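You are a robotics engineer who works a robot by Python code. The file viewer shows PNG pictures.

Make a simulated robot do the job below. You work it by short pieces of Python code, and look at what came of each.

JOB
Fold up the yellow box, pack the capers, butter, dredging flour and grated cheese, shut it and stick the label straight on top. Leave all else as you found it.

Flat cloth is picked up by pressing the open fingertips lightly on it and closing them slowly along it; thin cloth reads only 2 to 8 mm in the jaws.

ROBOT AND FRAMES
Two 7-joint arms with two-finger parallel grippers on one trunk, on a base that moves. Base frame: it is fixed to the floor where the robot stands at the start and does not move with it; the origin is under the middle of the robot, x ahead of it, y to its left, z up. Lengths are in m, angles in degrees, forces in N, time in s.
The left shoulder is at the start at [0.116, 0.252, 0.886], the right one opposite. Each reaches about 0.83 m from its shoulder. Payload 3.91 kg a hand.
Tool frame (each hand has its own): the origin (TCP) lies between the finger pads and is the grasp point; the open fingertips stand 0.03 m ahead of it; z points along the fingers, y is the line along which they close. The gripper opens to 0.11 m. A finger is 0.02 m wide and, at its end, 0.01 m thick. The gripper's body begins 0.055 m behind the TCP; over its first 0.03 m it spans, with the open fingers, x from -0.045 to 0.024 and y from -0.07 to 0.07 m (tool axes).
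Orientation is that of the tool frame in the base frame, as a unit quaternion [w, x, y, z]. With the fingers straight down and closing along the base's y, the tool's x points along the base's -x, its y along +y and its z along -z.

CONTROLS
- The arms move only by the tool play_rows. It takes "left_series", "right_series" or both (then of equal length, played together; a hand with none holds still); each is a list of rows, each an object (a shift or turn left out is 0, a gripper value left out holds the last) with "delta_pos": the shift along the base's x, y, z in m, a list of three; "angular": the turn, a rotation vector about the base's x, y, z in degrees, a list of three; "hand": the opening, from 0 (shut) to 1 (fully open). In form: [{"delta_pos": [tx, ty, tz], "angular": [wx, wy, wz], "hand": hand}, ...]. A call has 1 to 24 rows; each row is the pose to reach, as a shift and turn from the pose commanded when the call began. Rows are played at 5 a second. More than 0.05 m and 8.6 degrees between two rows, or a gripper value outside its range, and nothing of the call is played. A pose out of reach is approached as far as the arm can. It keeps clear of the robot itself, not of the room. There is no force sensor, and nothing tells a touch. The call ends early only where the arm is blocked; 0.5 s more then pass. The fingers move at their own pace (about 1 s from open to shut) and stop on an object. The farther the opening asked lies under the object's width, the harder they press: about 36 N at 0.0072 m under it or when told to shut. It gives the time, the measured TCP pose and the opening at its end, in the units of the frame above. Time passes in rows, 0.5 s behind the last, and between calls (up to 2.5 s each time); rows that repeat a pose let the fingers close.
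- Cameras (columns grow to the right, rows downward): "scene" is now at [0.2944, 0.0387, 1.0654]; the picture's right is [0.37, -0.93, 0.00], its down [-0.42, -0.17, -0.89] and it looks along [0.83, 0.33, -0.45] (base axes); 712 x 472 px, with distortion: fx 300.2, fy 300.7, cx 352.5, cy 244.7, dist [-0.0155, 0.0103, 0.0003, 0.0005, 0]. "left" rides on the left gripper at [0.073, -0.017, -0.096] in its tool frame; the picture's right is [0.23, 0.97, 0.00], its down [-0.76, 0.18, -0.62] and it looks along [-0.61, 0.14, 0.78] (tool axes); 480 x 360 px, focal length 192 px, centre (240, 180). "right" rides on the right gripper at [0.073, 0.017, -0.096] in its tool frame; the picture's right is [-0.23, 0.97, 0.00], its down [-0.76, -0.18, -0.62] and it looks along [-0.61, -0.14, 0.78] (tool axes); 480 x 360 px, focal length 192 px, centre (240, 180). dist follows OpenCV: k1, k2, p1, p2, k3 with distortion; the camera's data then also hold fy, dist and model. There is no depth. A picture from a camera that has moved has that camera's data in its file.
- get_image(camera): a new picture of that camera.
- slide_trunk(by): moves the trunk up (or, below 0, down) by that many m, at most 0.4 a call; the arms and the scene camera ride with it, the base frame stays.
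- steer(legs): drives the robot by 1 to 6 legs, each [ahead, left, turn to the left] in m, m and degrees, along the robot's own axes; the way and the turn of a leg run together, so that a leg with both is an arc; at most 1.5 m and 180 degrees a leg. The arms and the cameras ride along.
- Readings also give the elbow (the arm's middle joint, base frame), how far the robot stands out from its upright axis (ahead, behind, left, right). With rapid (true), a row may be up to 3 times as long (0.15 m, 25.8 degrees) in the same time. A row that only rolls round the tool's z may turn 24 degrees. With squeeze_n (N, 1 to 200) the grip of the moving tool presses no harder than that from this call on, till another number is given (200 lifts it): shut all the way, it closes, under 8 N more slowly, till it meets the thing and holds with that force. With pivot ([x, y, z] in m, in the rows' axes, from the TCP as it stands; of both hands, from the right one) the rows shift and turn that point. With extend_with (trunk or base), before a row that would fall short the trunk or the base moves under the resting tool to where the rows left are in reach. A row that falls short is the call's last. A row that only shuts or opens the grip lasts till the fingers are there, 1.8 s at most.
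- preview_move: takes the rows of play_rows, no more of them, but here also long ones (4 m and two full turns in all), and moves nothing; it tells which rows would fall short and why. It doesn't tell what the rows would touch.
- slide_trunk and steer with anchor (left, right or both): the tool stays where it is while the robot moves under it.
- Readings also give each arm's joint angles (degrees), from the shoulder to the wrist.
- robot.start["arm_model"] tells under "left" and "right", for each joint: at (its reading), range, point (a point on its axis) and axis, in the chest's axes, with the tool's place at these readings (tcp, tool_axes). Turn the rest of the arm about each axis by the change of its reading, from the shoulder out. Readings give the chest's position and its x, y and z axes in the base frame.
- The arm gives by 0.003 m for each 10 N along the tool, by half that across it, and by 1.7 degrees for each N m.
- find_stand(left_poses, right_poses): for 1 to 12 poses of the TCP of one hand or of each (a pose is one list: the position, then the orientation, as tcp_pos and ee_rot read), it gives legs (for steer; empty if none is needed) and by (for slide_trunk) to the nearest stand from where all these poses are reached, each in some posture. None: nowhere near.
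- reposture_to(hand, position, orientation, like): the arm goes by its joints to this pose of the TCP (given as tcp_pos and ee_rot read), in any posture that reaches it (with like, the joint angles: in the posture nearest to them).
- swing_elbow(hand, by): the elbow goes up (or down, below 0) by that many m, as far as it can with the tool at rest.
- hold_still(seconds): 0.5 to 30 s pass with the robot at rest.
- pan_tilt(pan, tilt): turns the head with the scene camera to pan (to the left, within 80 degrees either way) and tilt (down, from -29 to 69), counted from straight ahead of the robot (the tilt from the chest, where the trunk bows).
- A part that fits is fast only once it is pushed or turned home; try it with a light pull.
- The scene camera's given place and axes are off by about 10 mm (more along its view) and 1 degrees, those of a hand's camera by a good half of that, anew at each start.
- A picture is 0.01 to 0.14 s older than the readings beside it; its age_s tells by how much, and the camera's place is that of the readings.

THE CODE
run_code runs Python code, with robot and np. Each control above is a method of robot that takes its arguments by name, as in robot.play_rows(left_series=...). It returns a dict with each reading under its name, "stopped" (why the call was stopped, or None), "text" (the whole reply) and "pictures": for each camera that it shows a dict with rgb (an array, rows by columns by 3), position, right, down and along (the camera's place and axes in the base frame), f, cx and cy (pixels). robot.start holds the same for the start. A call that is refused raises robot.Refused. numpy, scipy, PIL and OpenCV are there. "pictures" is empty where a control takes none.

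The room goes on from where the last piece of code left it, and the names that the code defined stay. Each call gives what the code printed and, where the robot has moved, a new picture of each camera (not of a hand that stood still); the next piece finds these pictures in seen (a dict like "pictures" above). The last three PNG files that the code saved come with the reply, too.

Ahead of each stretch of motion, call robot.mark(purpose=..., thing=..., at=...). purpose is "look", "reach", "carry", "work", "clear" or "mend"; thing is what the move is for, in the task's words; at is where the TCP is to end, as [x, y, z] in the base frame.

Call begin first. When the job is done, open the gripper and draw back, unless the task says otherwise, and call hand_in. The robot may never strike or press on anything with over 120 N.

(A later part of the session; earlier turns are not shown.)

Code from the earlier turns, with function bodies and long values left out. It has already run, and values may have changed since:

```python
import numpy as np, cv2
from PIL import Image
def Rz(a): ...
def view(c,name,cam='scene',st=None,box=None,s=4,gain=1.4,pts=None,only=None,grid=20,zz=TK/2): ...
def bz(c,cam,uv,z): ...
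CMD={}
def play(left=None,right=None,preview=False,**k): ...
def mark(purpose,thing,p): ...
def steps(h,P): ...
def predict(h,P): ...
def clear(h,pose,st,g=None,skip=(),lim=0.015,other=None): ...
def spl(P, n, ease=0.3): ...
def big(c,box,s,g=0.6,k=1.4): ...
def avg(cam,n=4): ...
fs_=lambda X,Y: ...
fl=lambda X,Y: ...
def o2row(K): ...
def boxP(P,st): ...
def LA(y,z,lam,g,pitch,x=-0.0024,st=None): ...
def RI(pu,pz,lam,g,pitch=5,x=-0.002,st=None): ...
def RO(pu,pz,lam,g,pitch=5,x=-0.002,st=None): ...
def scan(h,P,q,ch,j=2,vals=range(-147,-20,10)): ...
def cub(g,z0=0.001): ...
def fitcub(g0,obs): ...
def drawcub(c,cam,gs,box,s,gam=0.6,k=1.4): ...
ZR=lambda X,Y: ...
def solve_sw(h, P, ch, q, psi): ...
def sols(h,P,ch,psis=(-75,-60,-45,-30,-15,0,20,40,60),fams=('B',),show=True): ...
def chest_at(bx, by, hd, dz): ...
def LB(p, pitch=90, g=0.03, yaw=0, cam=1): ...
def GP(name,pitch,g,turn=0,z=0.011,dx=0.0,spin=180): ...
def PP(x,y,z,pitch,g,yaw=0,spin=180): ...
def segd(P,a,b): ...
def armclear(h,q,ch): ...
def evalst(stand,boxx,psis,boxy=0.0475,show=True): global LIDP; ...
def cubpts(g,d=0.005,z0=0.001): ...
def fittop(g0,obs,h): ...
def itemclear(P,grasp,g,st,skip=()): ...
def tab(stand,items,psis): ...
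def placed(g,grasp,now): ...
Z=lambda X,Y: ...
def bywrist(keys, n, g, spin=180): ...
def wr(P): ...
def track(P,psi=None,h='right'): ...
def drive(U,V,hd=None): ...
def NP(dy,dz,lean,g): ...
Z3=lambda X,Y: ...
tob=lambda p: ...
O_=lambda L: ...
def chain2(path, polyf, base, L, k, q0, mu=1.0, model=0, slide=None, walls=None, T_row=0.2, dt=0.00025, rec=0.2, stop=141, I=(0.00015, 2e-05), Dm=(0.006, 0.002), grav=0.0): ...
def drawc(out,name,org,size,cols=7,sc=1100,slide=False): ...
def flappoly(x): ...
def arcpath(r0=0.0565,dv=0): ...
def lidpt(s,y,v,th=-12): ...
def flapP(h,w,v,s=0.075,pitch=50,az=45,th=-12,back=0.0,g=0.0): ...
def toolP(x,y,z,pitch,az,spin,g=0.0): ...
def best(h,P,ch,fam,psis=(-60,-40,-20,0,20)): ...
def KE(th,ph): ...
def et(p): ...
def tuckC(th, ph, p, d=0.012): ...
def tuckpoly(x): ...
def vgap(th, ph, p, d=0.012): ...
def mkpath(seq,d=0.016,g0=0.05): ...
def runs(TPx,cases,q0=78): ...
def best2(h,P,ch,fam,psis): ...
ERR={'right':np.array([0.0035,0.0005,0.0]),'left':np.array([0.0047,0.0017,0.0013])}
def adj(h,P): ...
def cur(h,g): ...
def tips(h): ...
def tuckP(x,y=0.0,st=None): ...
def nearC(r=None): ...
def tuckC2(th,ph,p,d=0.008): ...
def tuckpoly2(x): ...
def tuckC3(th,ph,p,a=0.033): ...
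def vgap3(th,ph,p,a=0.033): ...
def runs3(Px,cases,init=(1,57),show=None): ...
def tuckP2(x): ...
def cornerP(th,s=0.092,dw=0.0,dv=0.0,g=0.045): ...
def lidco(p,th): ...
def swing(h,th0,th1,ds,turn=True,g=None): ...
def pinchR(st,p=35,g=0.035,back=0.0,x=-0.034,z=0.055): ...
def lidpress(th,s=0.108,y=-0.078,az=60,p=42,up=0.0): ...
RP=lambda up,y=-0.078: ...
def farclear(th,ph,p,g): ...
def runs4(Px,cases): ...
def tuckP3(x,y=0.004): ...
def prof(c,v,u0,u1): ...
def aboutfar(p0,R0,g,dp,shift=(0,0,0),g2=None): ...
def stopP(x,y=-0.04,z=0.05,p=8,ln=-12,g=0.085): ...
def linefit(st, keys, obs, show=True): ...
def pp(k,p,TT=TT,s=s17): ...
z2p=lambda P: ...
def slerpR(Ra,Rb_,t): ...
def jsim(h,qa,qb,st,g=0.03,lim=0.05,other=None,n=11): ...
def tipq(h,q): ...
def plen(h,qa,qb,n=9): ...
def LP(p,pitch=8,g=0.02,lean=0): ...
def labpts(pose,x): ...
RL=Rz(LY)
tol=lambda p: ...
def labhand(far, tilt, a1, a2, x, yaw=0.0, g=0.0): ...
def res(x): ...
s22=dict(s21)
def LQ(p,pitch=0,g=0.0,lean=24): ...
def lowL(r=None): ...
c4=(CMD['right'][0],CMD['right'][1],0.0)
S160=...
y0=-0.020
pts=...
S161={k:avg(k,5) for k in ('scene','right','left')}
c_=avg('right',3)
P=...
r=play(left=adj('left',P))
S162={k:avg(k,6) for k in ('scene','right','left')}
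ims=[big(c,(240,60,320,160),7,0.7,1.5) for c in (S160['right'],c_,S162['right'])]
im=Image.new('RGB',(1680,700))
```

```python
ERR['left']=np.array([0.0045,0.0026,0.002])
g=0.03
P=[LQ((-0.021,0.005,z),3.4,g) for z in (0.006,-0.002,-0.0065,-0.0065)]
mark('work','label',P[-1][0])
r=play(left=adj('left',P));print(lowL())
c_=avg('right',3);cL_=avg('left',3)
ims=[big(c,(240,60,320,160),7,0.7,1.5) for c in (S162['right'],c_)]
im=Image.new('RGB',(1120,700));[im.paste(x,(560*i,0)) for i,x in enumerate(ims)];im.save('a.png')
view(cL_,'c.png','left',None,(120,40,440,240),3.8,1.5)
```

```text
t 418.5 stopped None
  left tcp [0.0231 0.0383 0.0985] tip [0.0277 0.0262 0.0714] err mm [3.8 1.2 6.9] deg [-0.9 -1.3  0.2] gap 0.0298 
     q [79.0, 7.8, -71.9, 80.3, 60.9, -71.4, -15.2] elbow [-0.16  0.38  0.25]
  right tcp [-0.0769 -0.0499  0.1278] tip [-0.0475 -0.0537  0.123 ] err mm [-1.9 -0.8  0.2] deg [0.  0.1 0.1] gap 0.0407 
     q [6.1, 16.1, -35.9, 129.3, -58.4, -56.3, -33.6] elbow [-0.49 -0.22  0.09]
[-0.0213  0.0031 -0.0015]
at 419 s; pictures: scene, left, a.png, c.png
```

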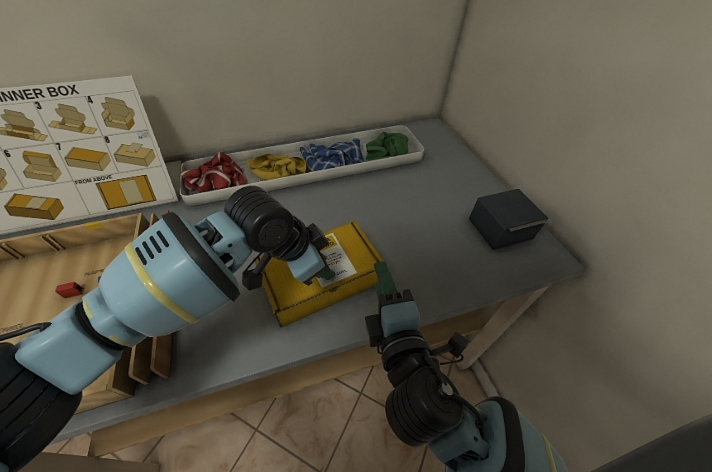

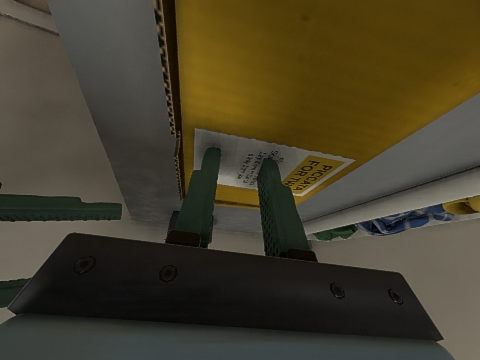

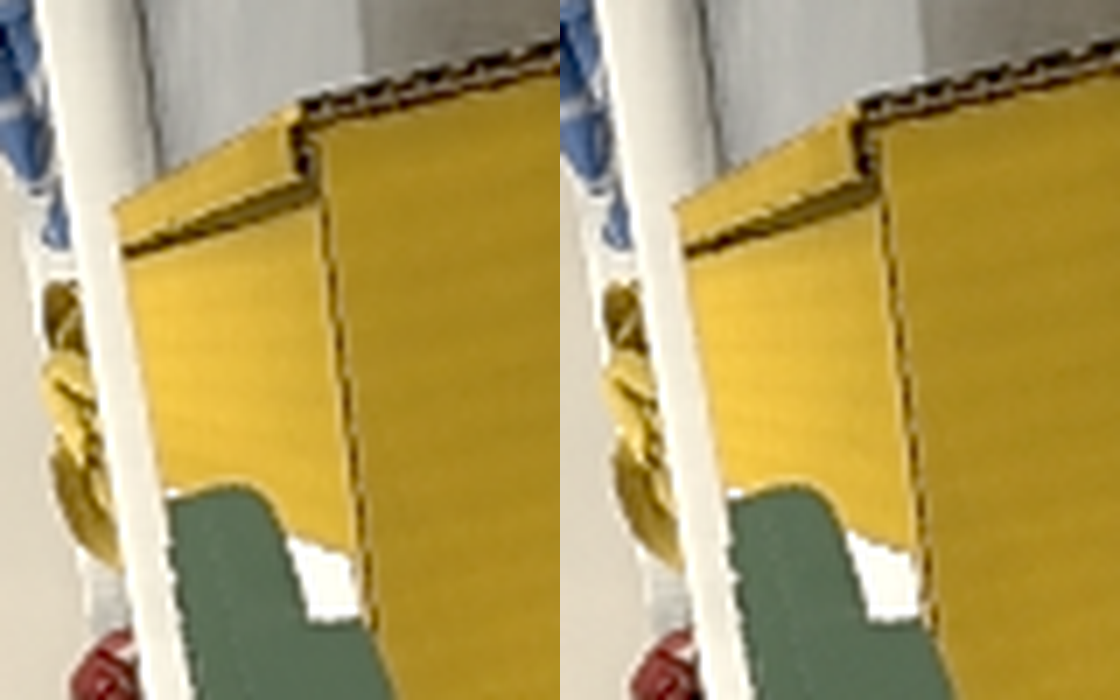

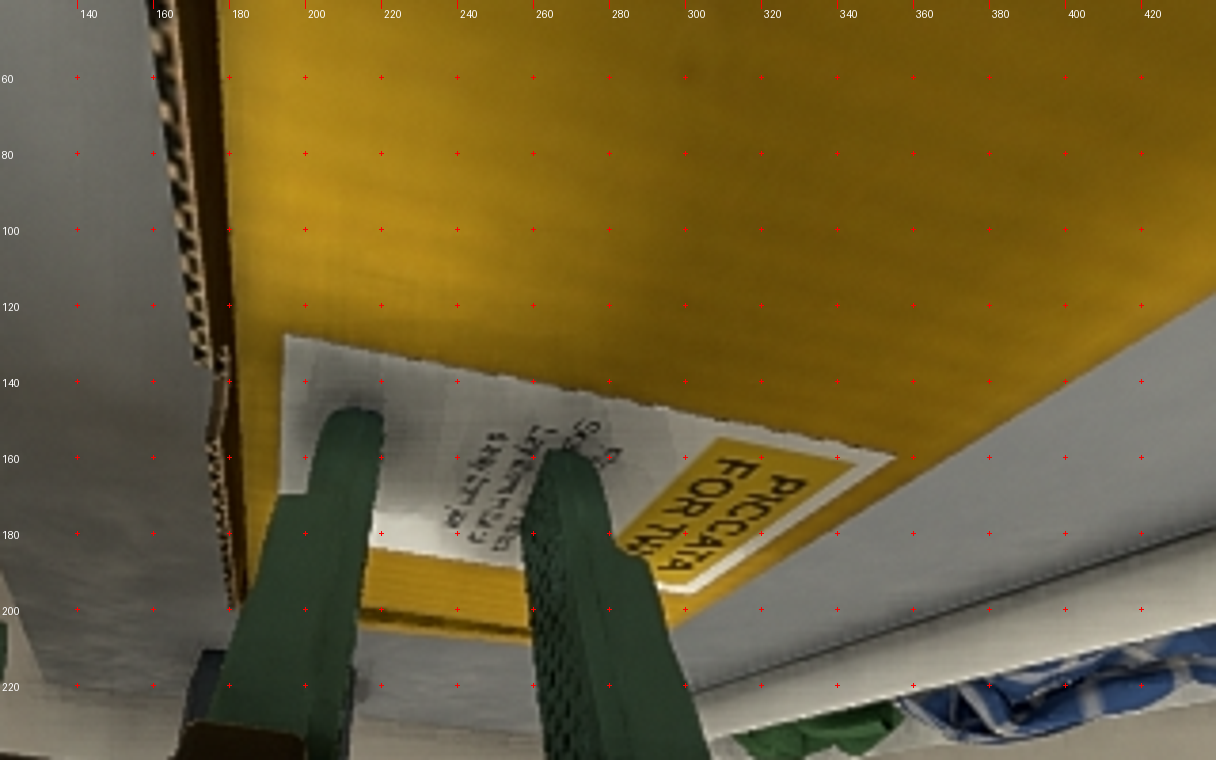

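```python
P=[LQ(p,2.0,g) for p in ((-0.021,0.005,0.003),(-0.021,-0.006,0.010),(-0.021,-0.029,0.010),(-0.021,-0.039,0.002),(-0.021,-0.04,-0.006),(-0.021,-0.04,-0.006))]
print([clear('left',x,s22,lim=0.0,skip=('lid','tuck','dR'),other=cur('right',0.04)) for x in P[-3:]])
mark('work','label',P[-1][0])
r=play(left=adj('left',P));print(lowL())
cL_=avg('left',3);view(cL_,'c.png','left',None,(120,40,440,240),3.8,1.5)
Le=LQ((0.0,0.13,0.115),4,0.07,10)
PL=spl([cur('left',g),LQ((-0.02,-0.03,0.03),2,0.035,23),Le],10,0.6)
cR=cur('right',0.04);Re=(cR[0]+[0.0,-0.11,0.05],Rz(-4)@cR[1],0.07)
PR=spl([cR,Re],10,0.8)
predict('left',adj('left',PL));predict('right',PR)
for a,b in zip(PL,PR): print(clear('left',a,s22,lim=0.02,other=b),'||',clear('right',b,s22,lim=0.02))
print(steps('left',adj('left',PL)),steps('right',PR))
```

```text
['OTHER:rail:26', 'OTHER:rail:21', 'OTHER:rail:21']
t 420.0 stopped None
  left tcp [ 0.0331 -0.0037  0.0983] tip [ 0.0367 -0.0159  0.0712] err mm [5.2 3.3 6.2] deg [-0.9 -0.9  0.3] gap 0.0297 
     q [80.4, -0.4, -71.5, 69.2, 62.3, -70.8, -18.3] elbow [-0.16  0.33  0.25]
  right tcp [-0.0768 -0.0495  0.127 ] tip [-0.0474 -0.0533  0.1222] err mm [-1.9 -0.4 -0.6] deg [0.  0.1 0.1] gap 0.0407 
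     q [6.1, 16.1, -35.9, 129.3, -58.4, -56.3, -33.6] elbow [-0.49 -0.22  0.09]
[-0.0198 -0.04   -0.0017]
left err 0.0 margin [ 67.  22.  64.  52.  82.  31. 155.] step 3.0 end [103.  22. -83.  92.  82. -84. -11.] elbow end [-0.14  0.46  0.38] y range 0.33 0.46
right err 0.0 margin [ 69.  40. 111.   3. 106.  56. 136.] step 2.0 end [  3.  29. -21. 141. -42. -59. -36.] elbow end [-0.49 -0.3   0.12] y range -0.3 -0.23
lid:f-tip:2 tuck:f-tip:13 OTHER:rail:29 || 
lid:f-tip:19 || 
 || 
 || 
 || 
 || 
 || 
 || 
 || 
 || 
(np.float64(0.029), np.float64(2.2)) (np.float64(0.017), np.float64(0.6))
at 420 s; pictures: scene, left, c.png
```

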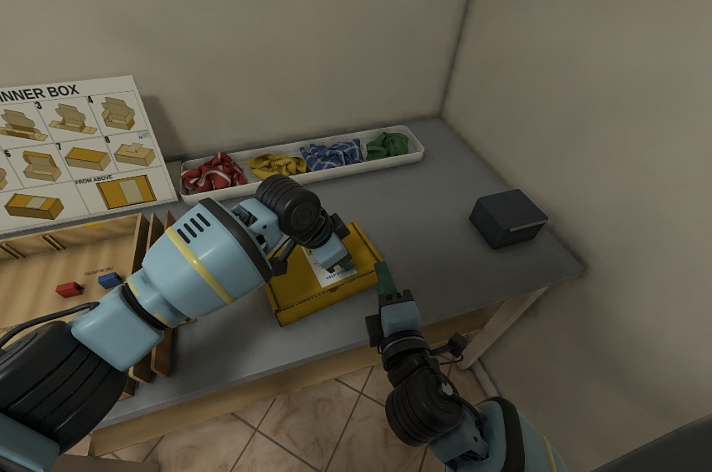

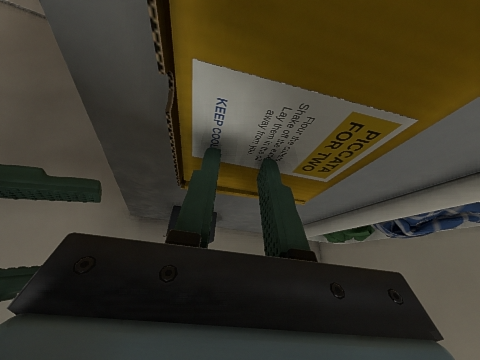

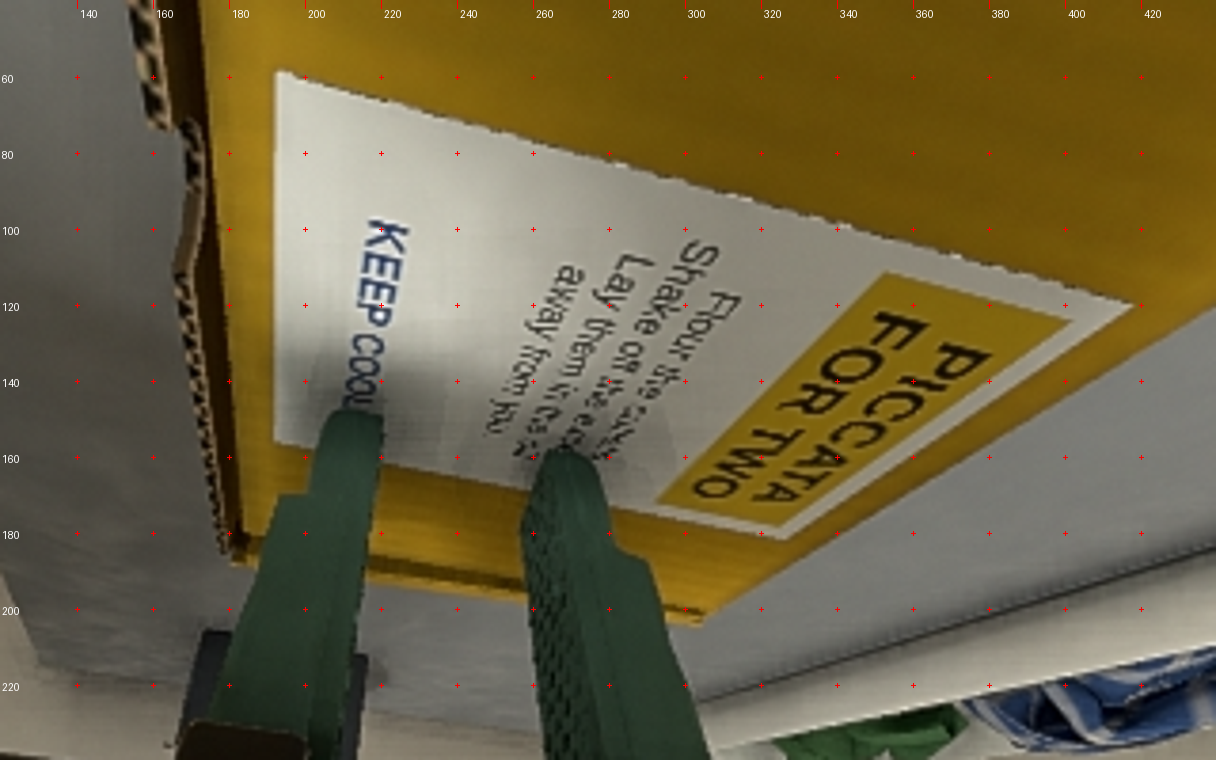

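```python
Re=(cR[0]+[0.018,-0.12,0.03],Rz(-2)@cR[1],0.07)
PR=spl([cR,Re],10,0.8);predict('right',PR)
print([clear('right',b,s22,lim=0.015) for b in PR])
mark('clear','label',Le[0])
r=play(left=adj('left',PL),right=PR)
S163={k:avg(k,8) for k in ('scene','right','left')}
view(S163['scene'],'b.png','scene',None,(240,205,400,335),7,1.5,grid=10)
view(S163['left'],'c.png','left',None,(130,100,330,260),5.5,1.5,grid=10)
big(S163['scene'],(0,0,712,472),1.7,0.8,1.3).save('a.png')
```

```text
right err 0.0 margin [ 70.  40. 112.   8. 106.  59. 139.] step 3.0 end [  4.  32. -20. 136. -40. -54. -32.] elbow end [-0.48 -0.32  0.12] y range -0.32 -0.23
['', '', '', '', '', '', '', '', '', '']
t 422.4 stopped None
  left tcp [0.0223 0.1584 0.2163] tip [0.0258 0.1531 0.187 ] err mm [2.9 2.  2.9] deg [-1.  -1.1 -0.1] gap 0.0704 
     q [91.0, 19.7, -66.6, 93.2, 71.4, -95.3, -14.1] elbow [-0.15  0.45  0.32]
  right tcp [-0.0564 -0.1699  0.1568] tip [-0.0272 -0.1747  0.152 ] err mm [ 0.5 -0.7 -0.8] deg [-0.1  0.   0.1] gap 0.0706 
     q [3.8, 32.8, -19.5, 135.9, -39.8, -54.4, -31.3] elbow [-0.48 -0.32  0.12]
at 422 s; pictures: scene, right, left, b.png, c.png, a.png
```

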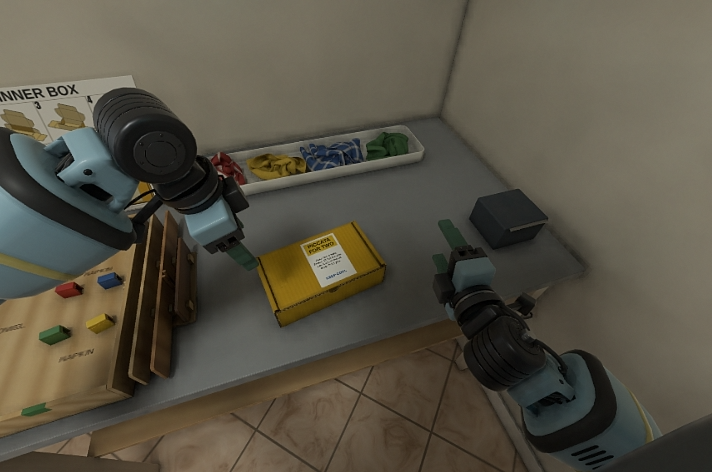

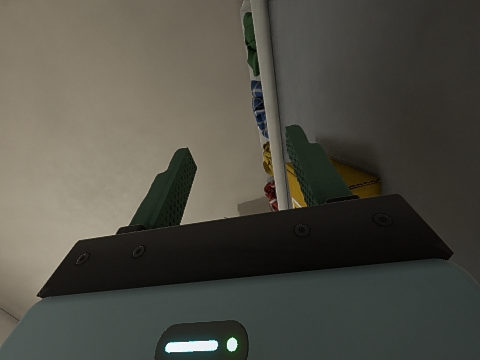

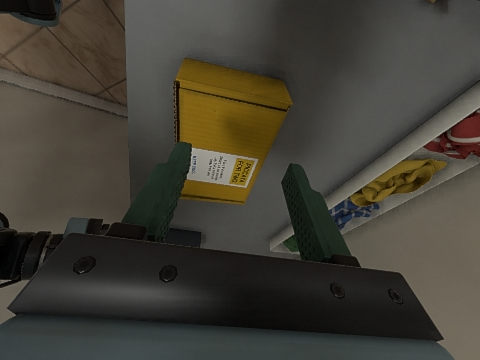

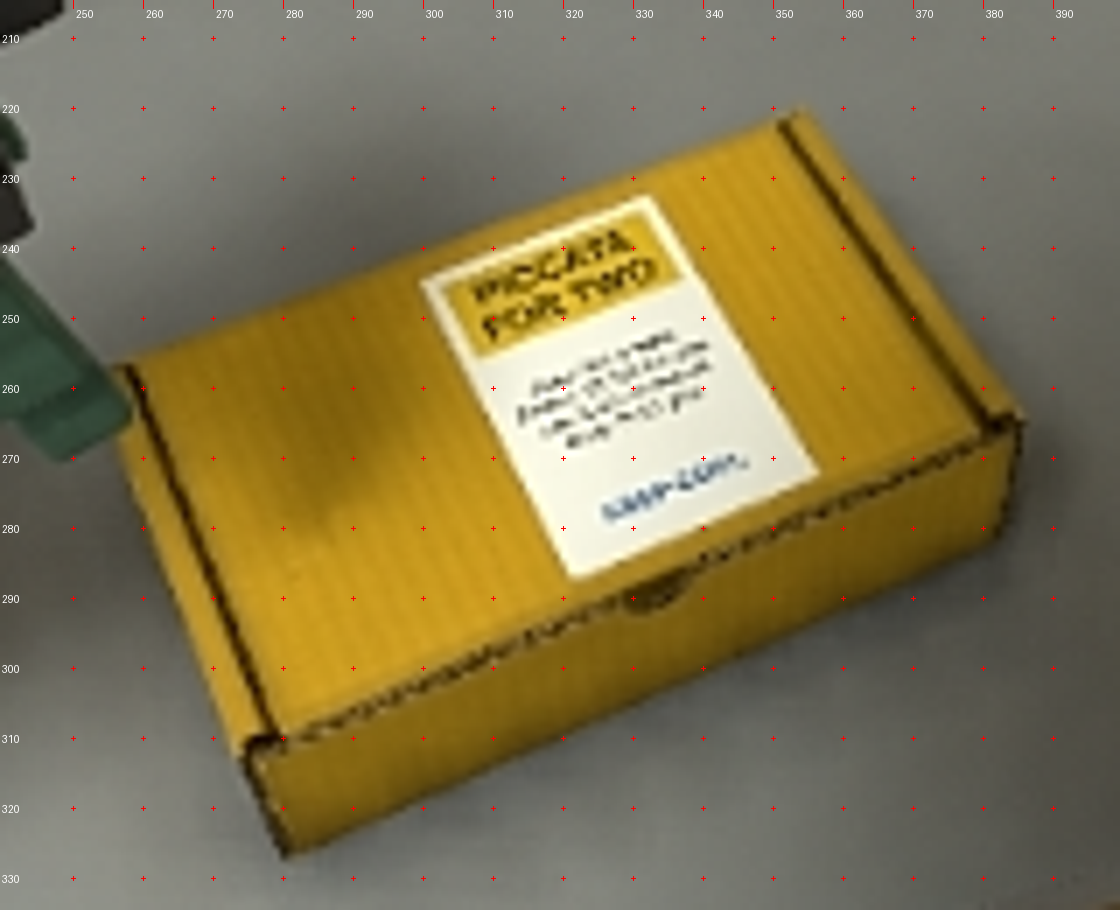

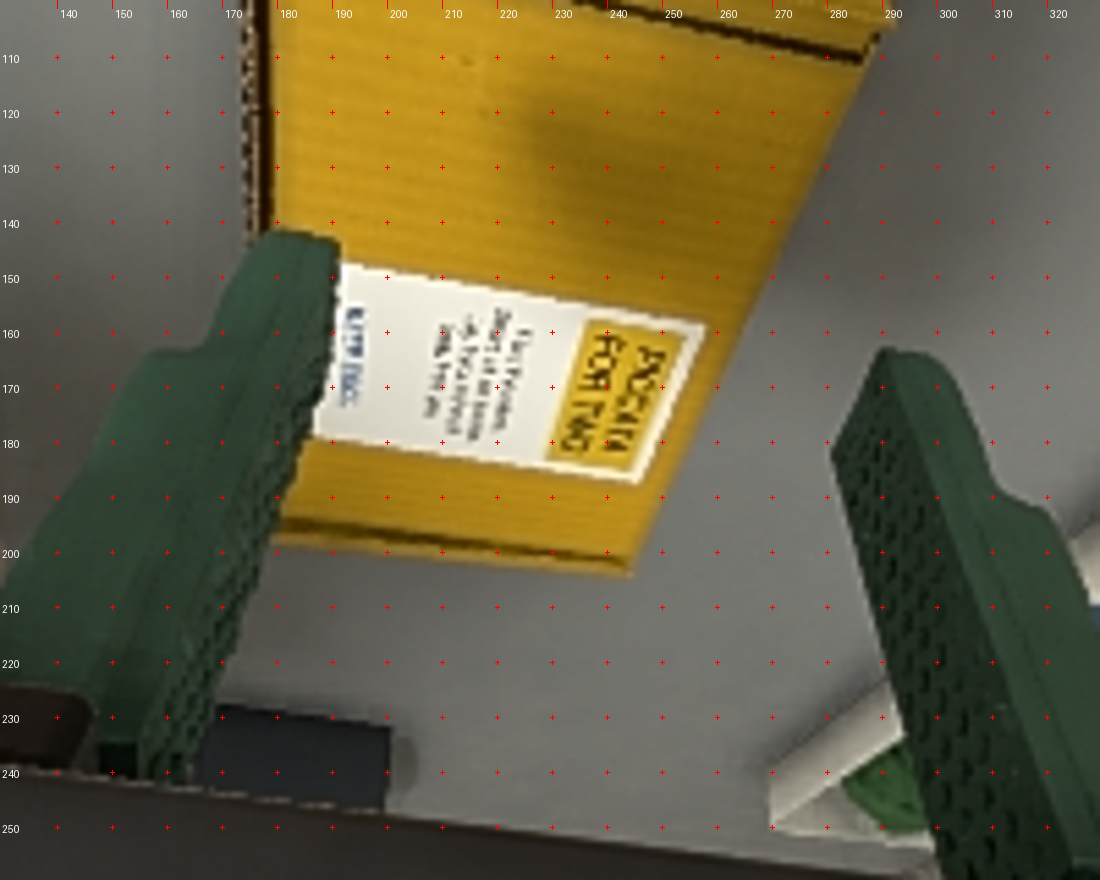

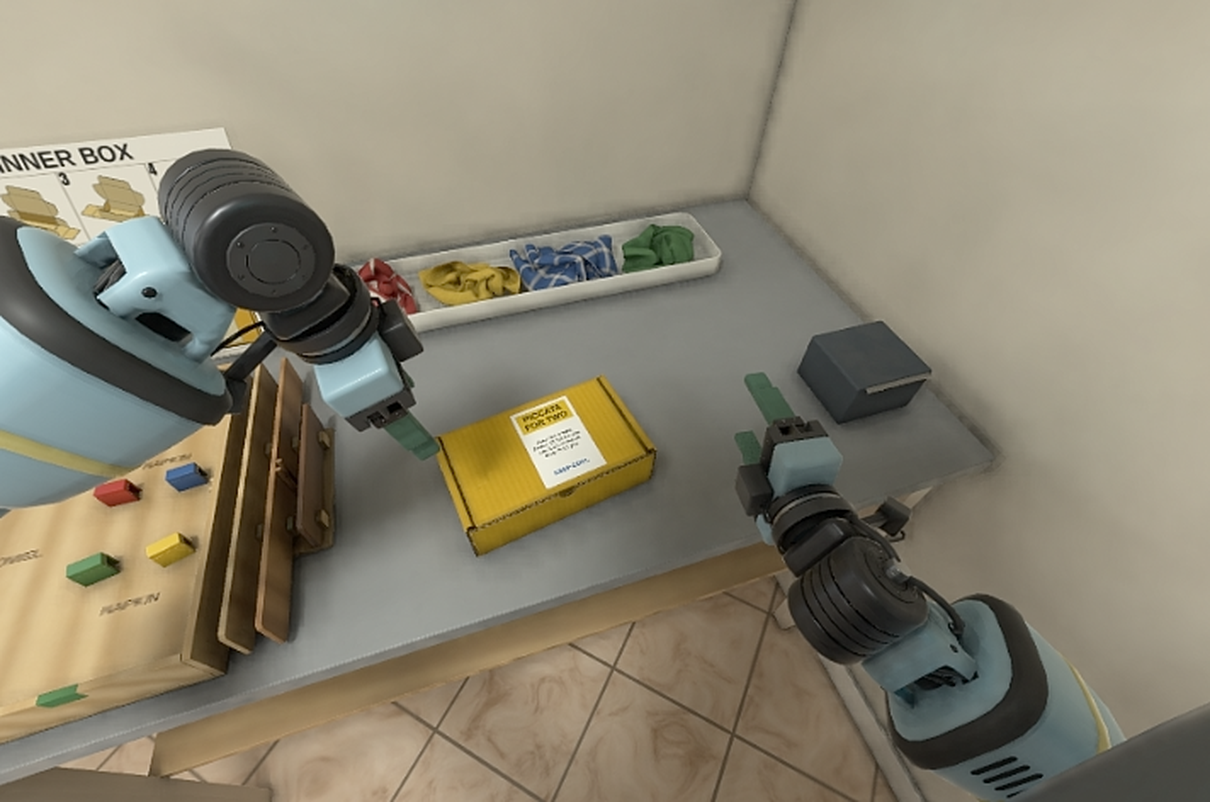

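```python
cs=S163['scene']
zl=lambda x:0.0695+0.001-0.045*(0.041-x)
Q=[]
for uv,x in (((299.2,244.6),0.057),((332.3,232),0.057),((356.8,272),-0.057),((321.3,287.5),-0.057)):
    Q.append(tol(bz(cs,'scene',uv,zl(x)))[0])
Q=np.array(Q);print(Q)
print('label yaw vs lid',[round(np.degrees(np.arctan2(v[1],v[0])),2) for v in (Q[0]-Q[3],Q[1]-Q[2])],[round(np.degrees(np.arctan2(-v[0],v[1])),2) for v in (Q[0]-Q[1],Q[3]-Q[2])],'centre',Q.mean(0).round(4))
st0=robot.start['pictures']['scene']
big(st0,(0,0,712,472),1.6,0.8,1.3).save('a.png')
for n in ('S2','S1','S0','S3'):
    if n in globals() and isinstance(globals()[n],dict) and 'scene' in globals()[n]:
        big(globals()[n]['scene'],(0,0,712,472),1.6,0.8,1.3).save('b.png');print(n);break
c=avg('scene',4);print('change since last',np.abs(c['rgb']-cs['rgb'])[215:330,250:390].mean())
```

```text
[[ 0.0539  0.0206  0.0017]
 [ 0.0545 -0.0558  0.0017]
 [-0.0581 -0.0566 -0.0034]
 [-0.0587  0.0198 -0.0034]]
label yaw vs lid [np.float64(0.41), np.float64(0.41)] [np.float64(0.45), np.float64(0.45)] centre [-0.0021 -0.018  -0.0008]
S2
change since last 0.3697463768115942
at 422 s; pictures: a.png, b.png
```

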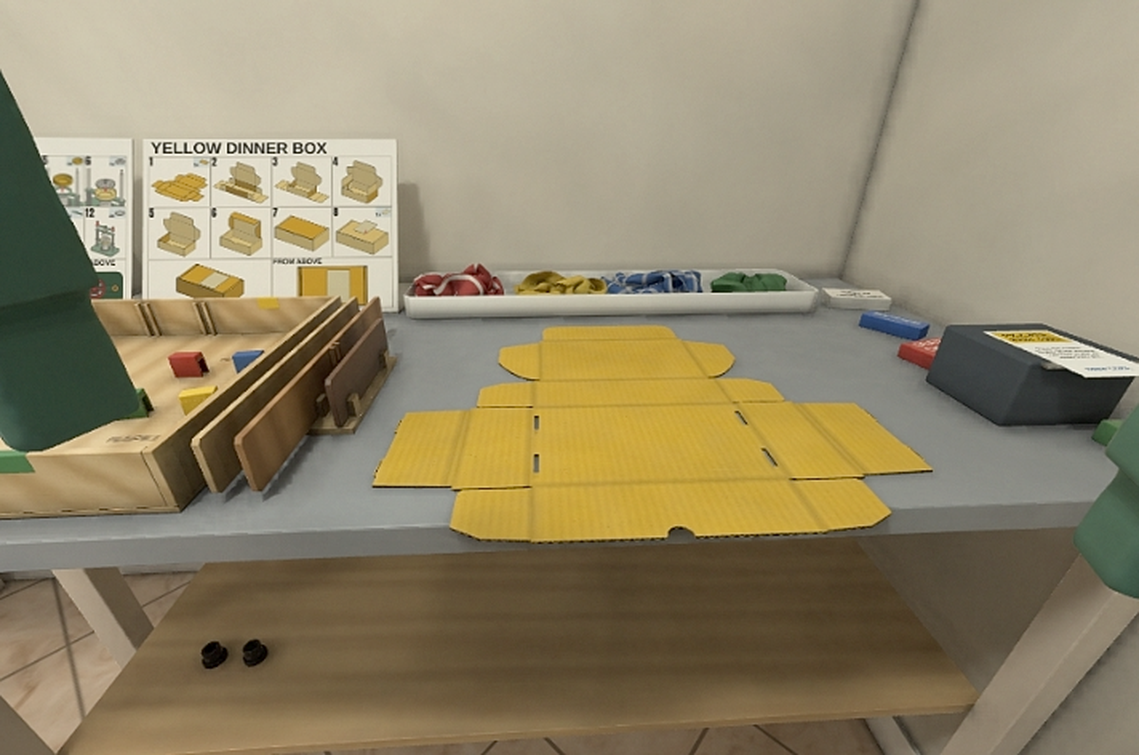

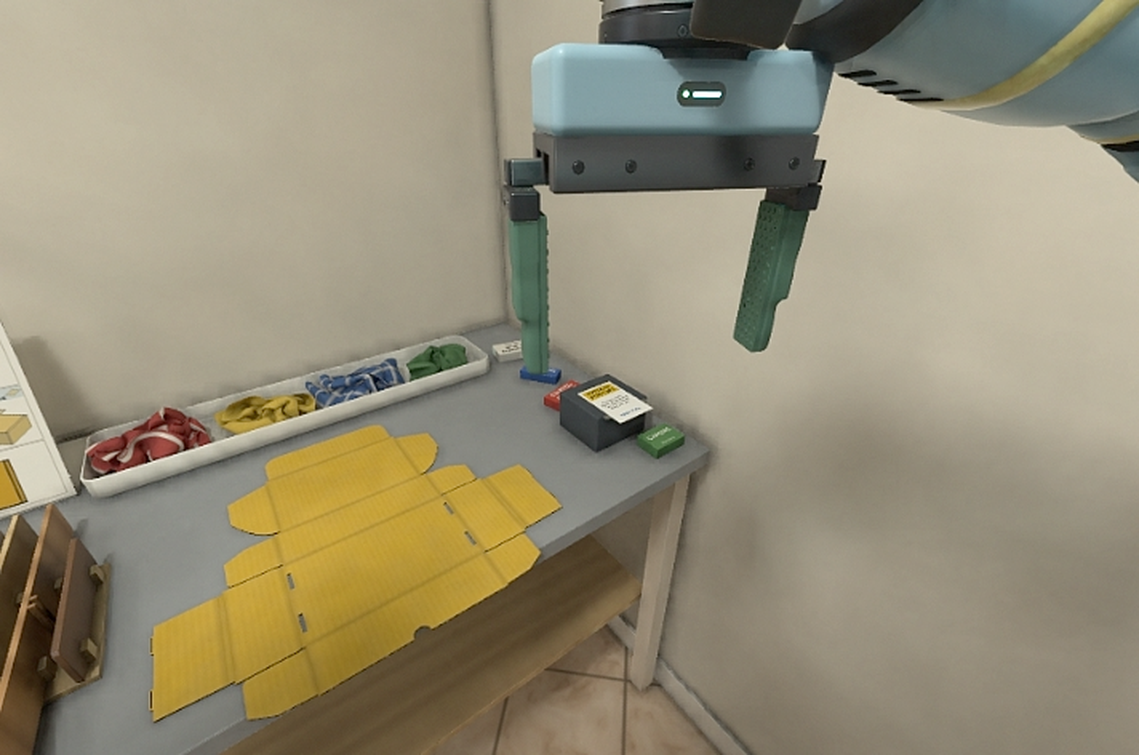

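Request:
hand_in()

```text
Handed in.
```

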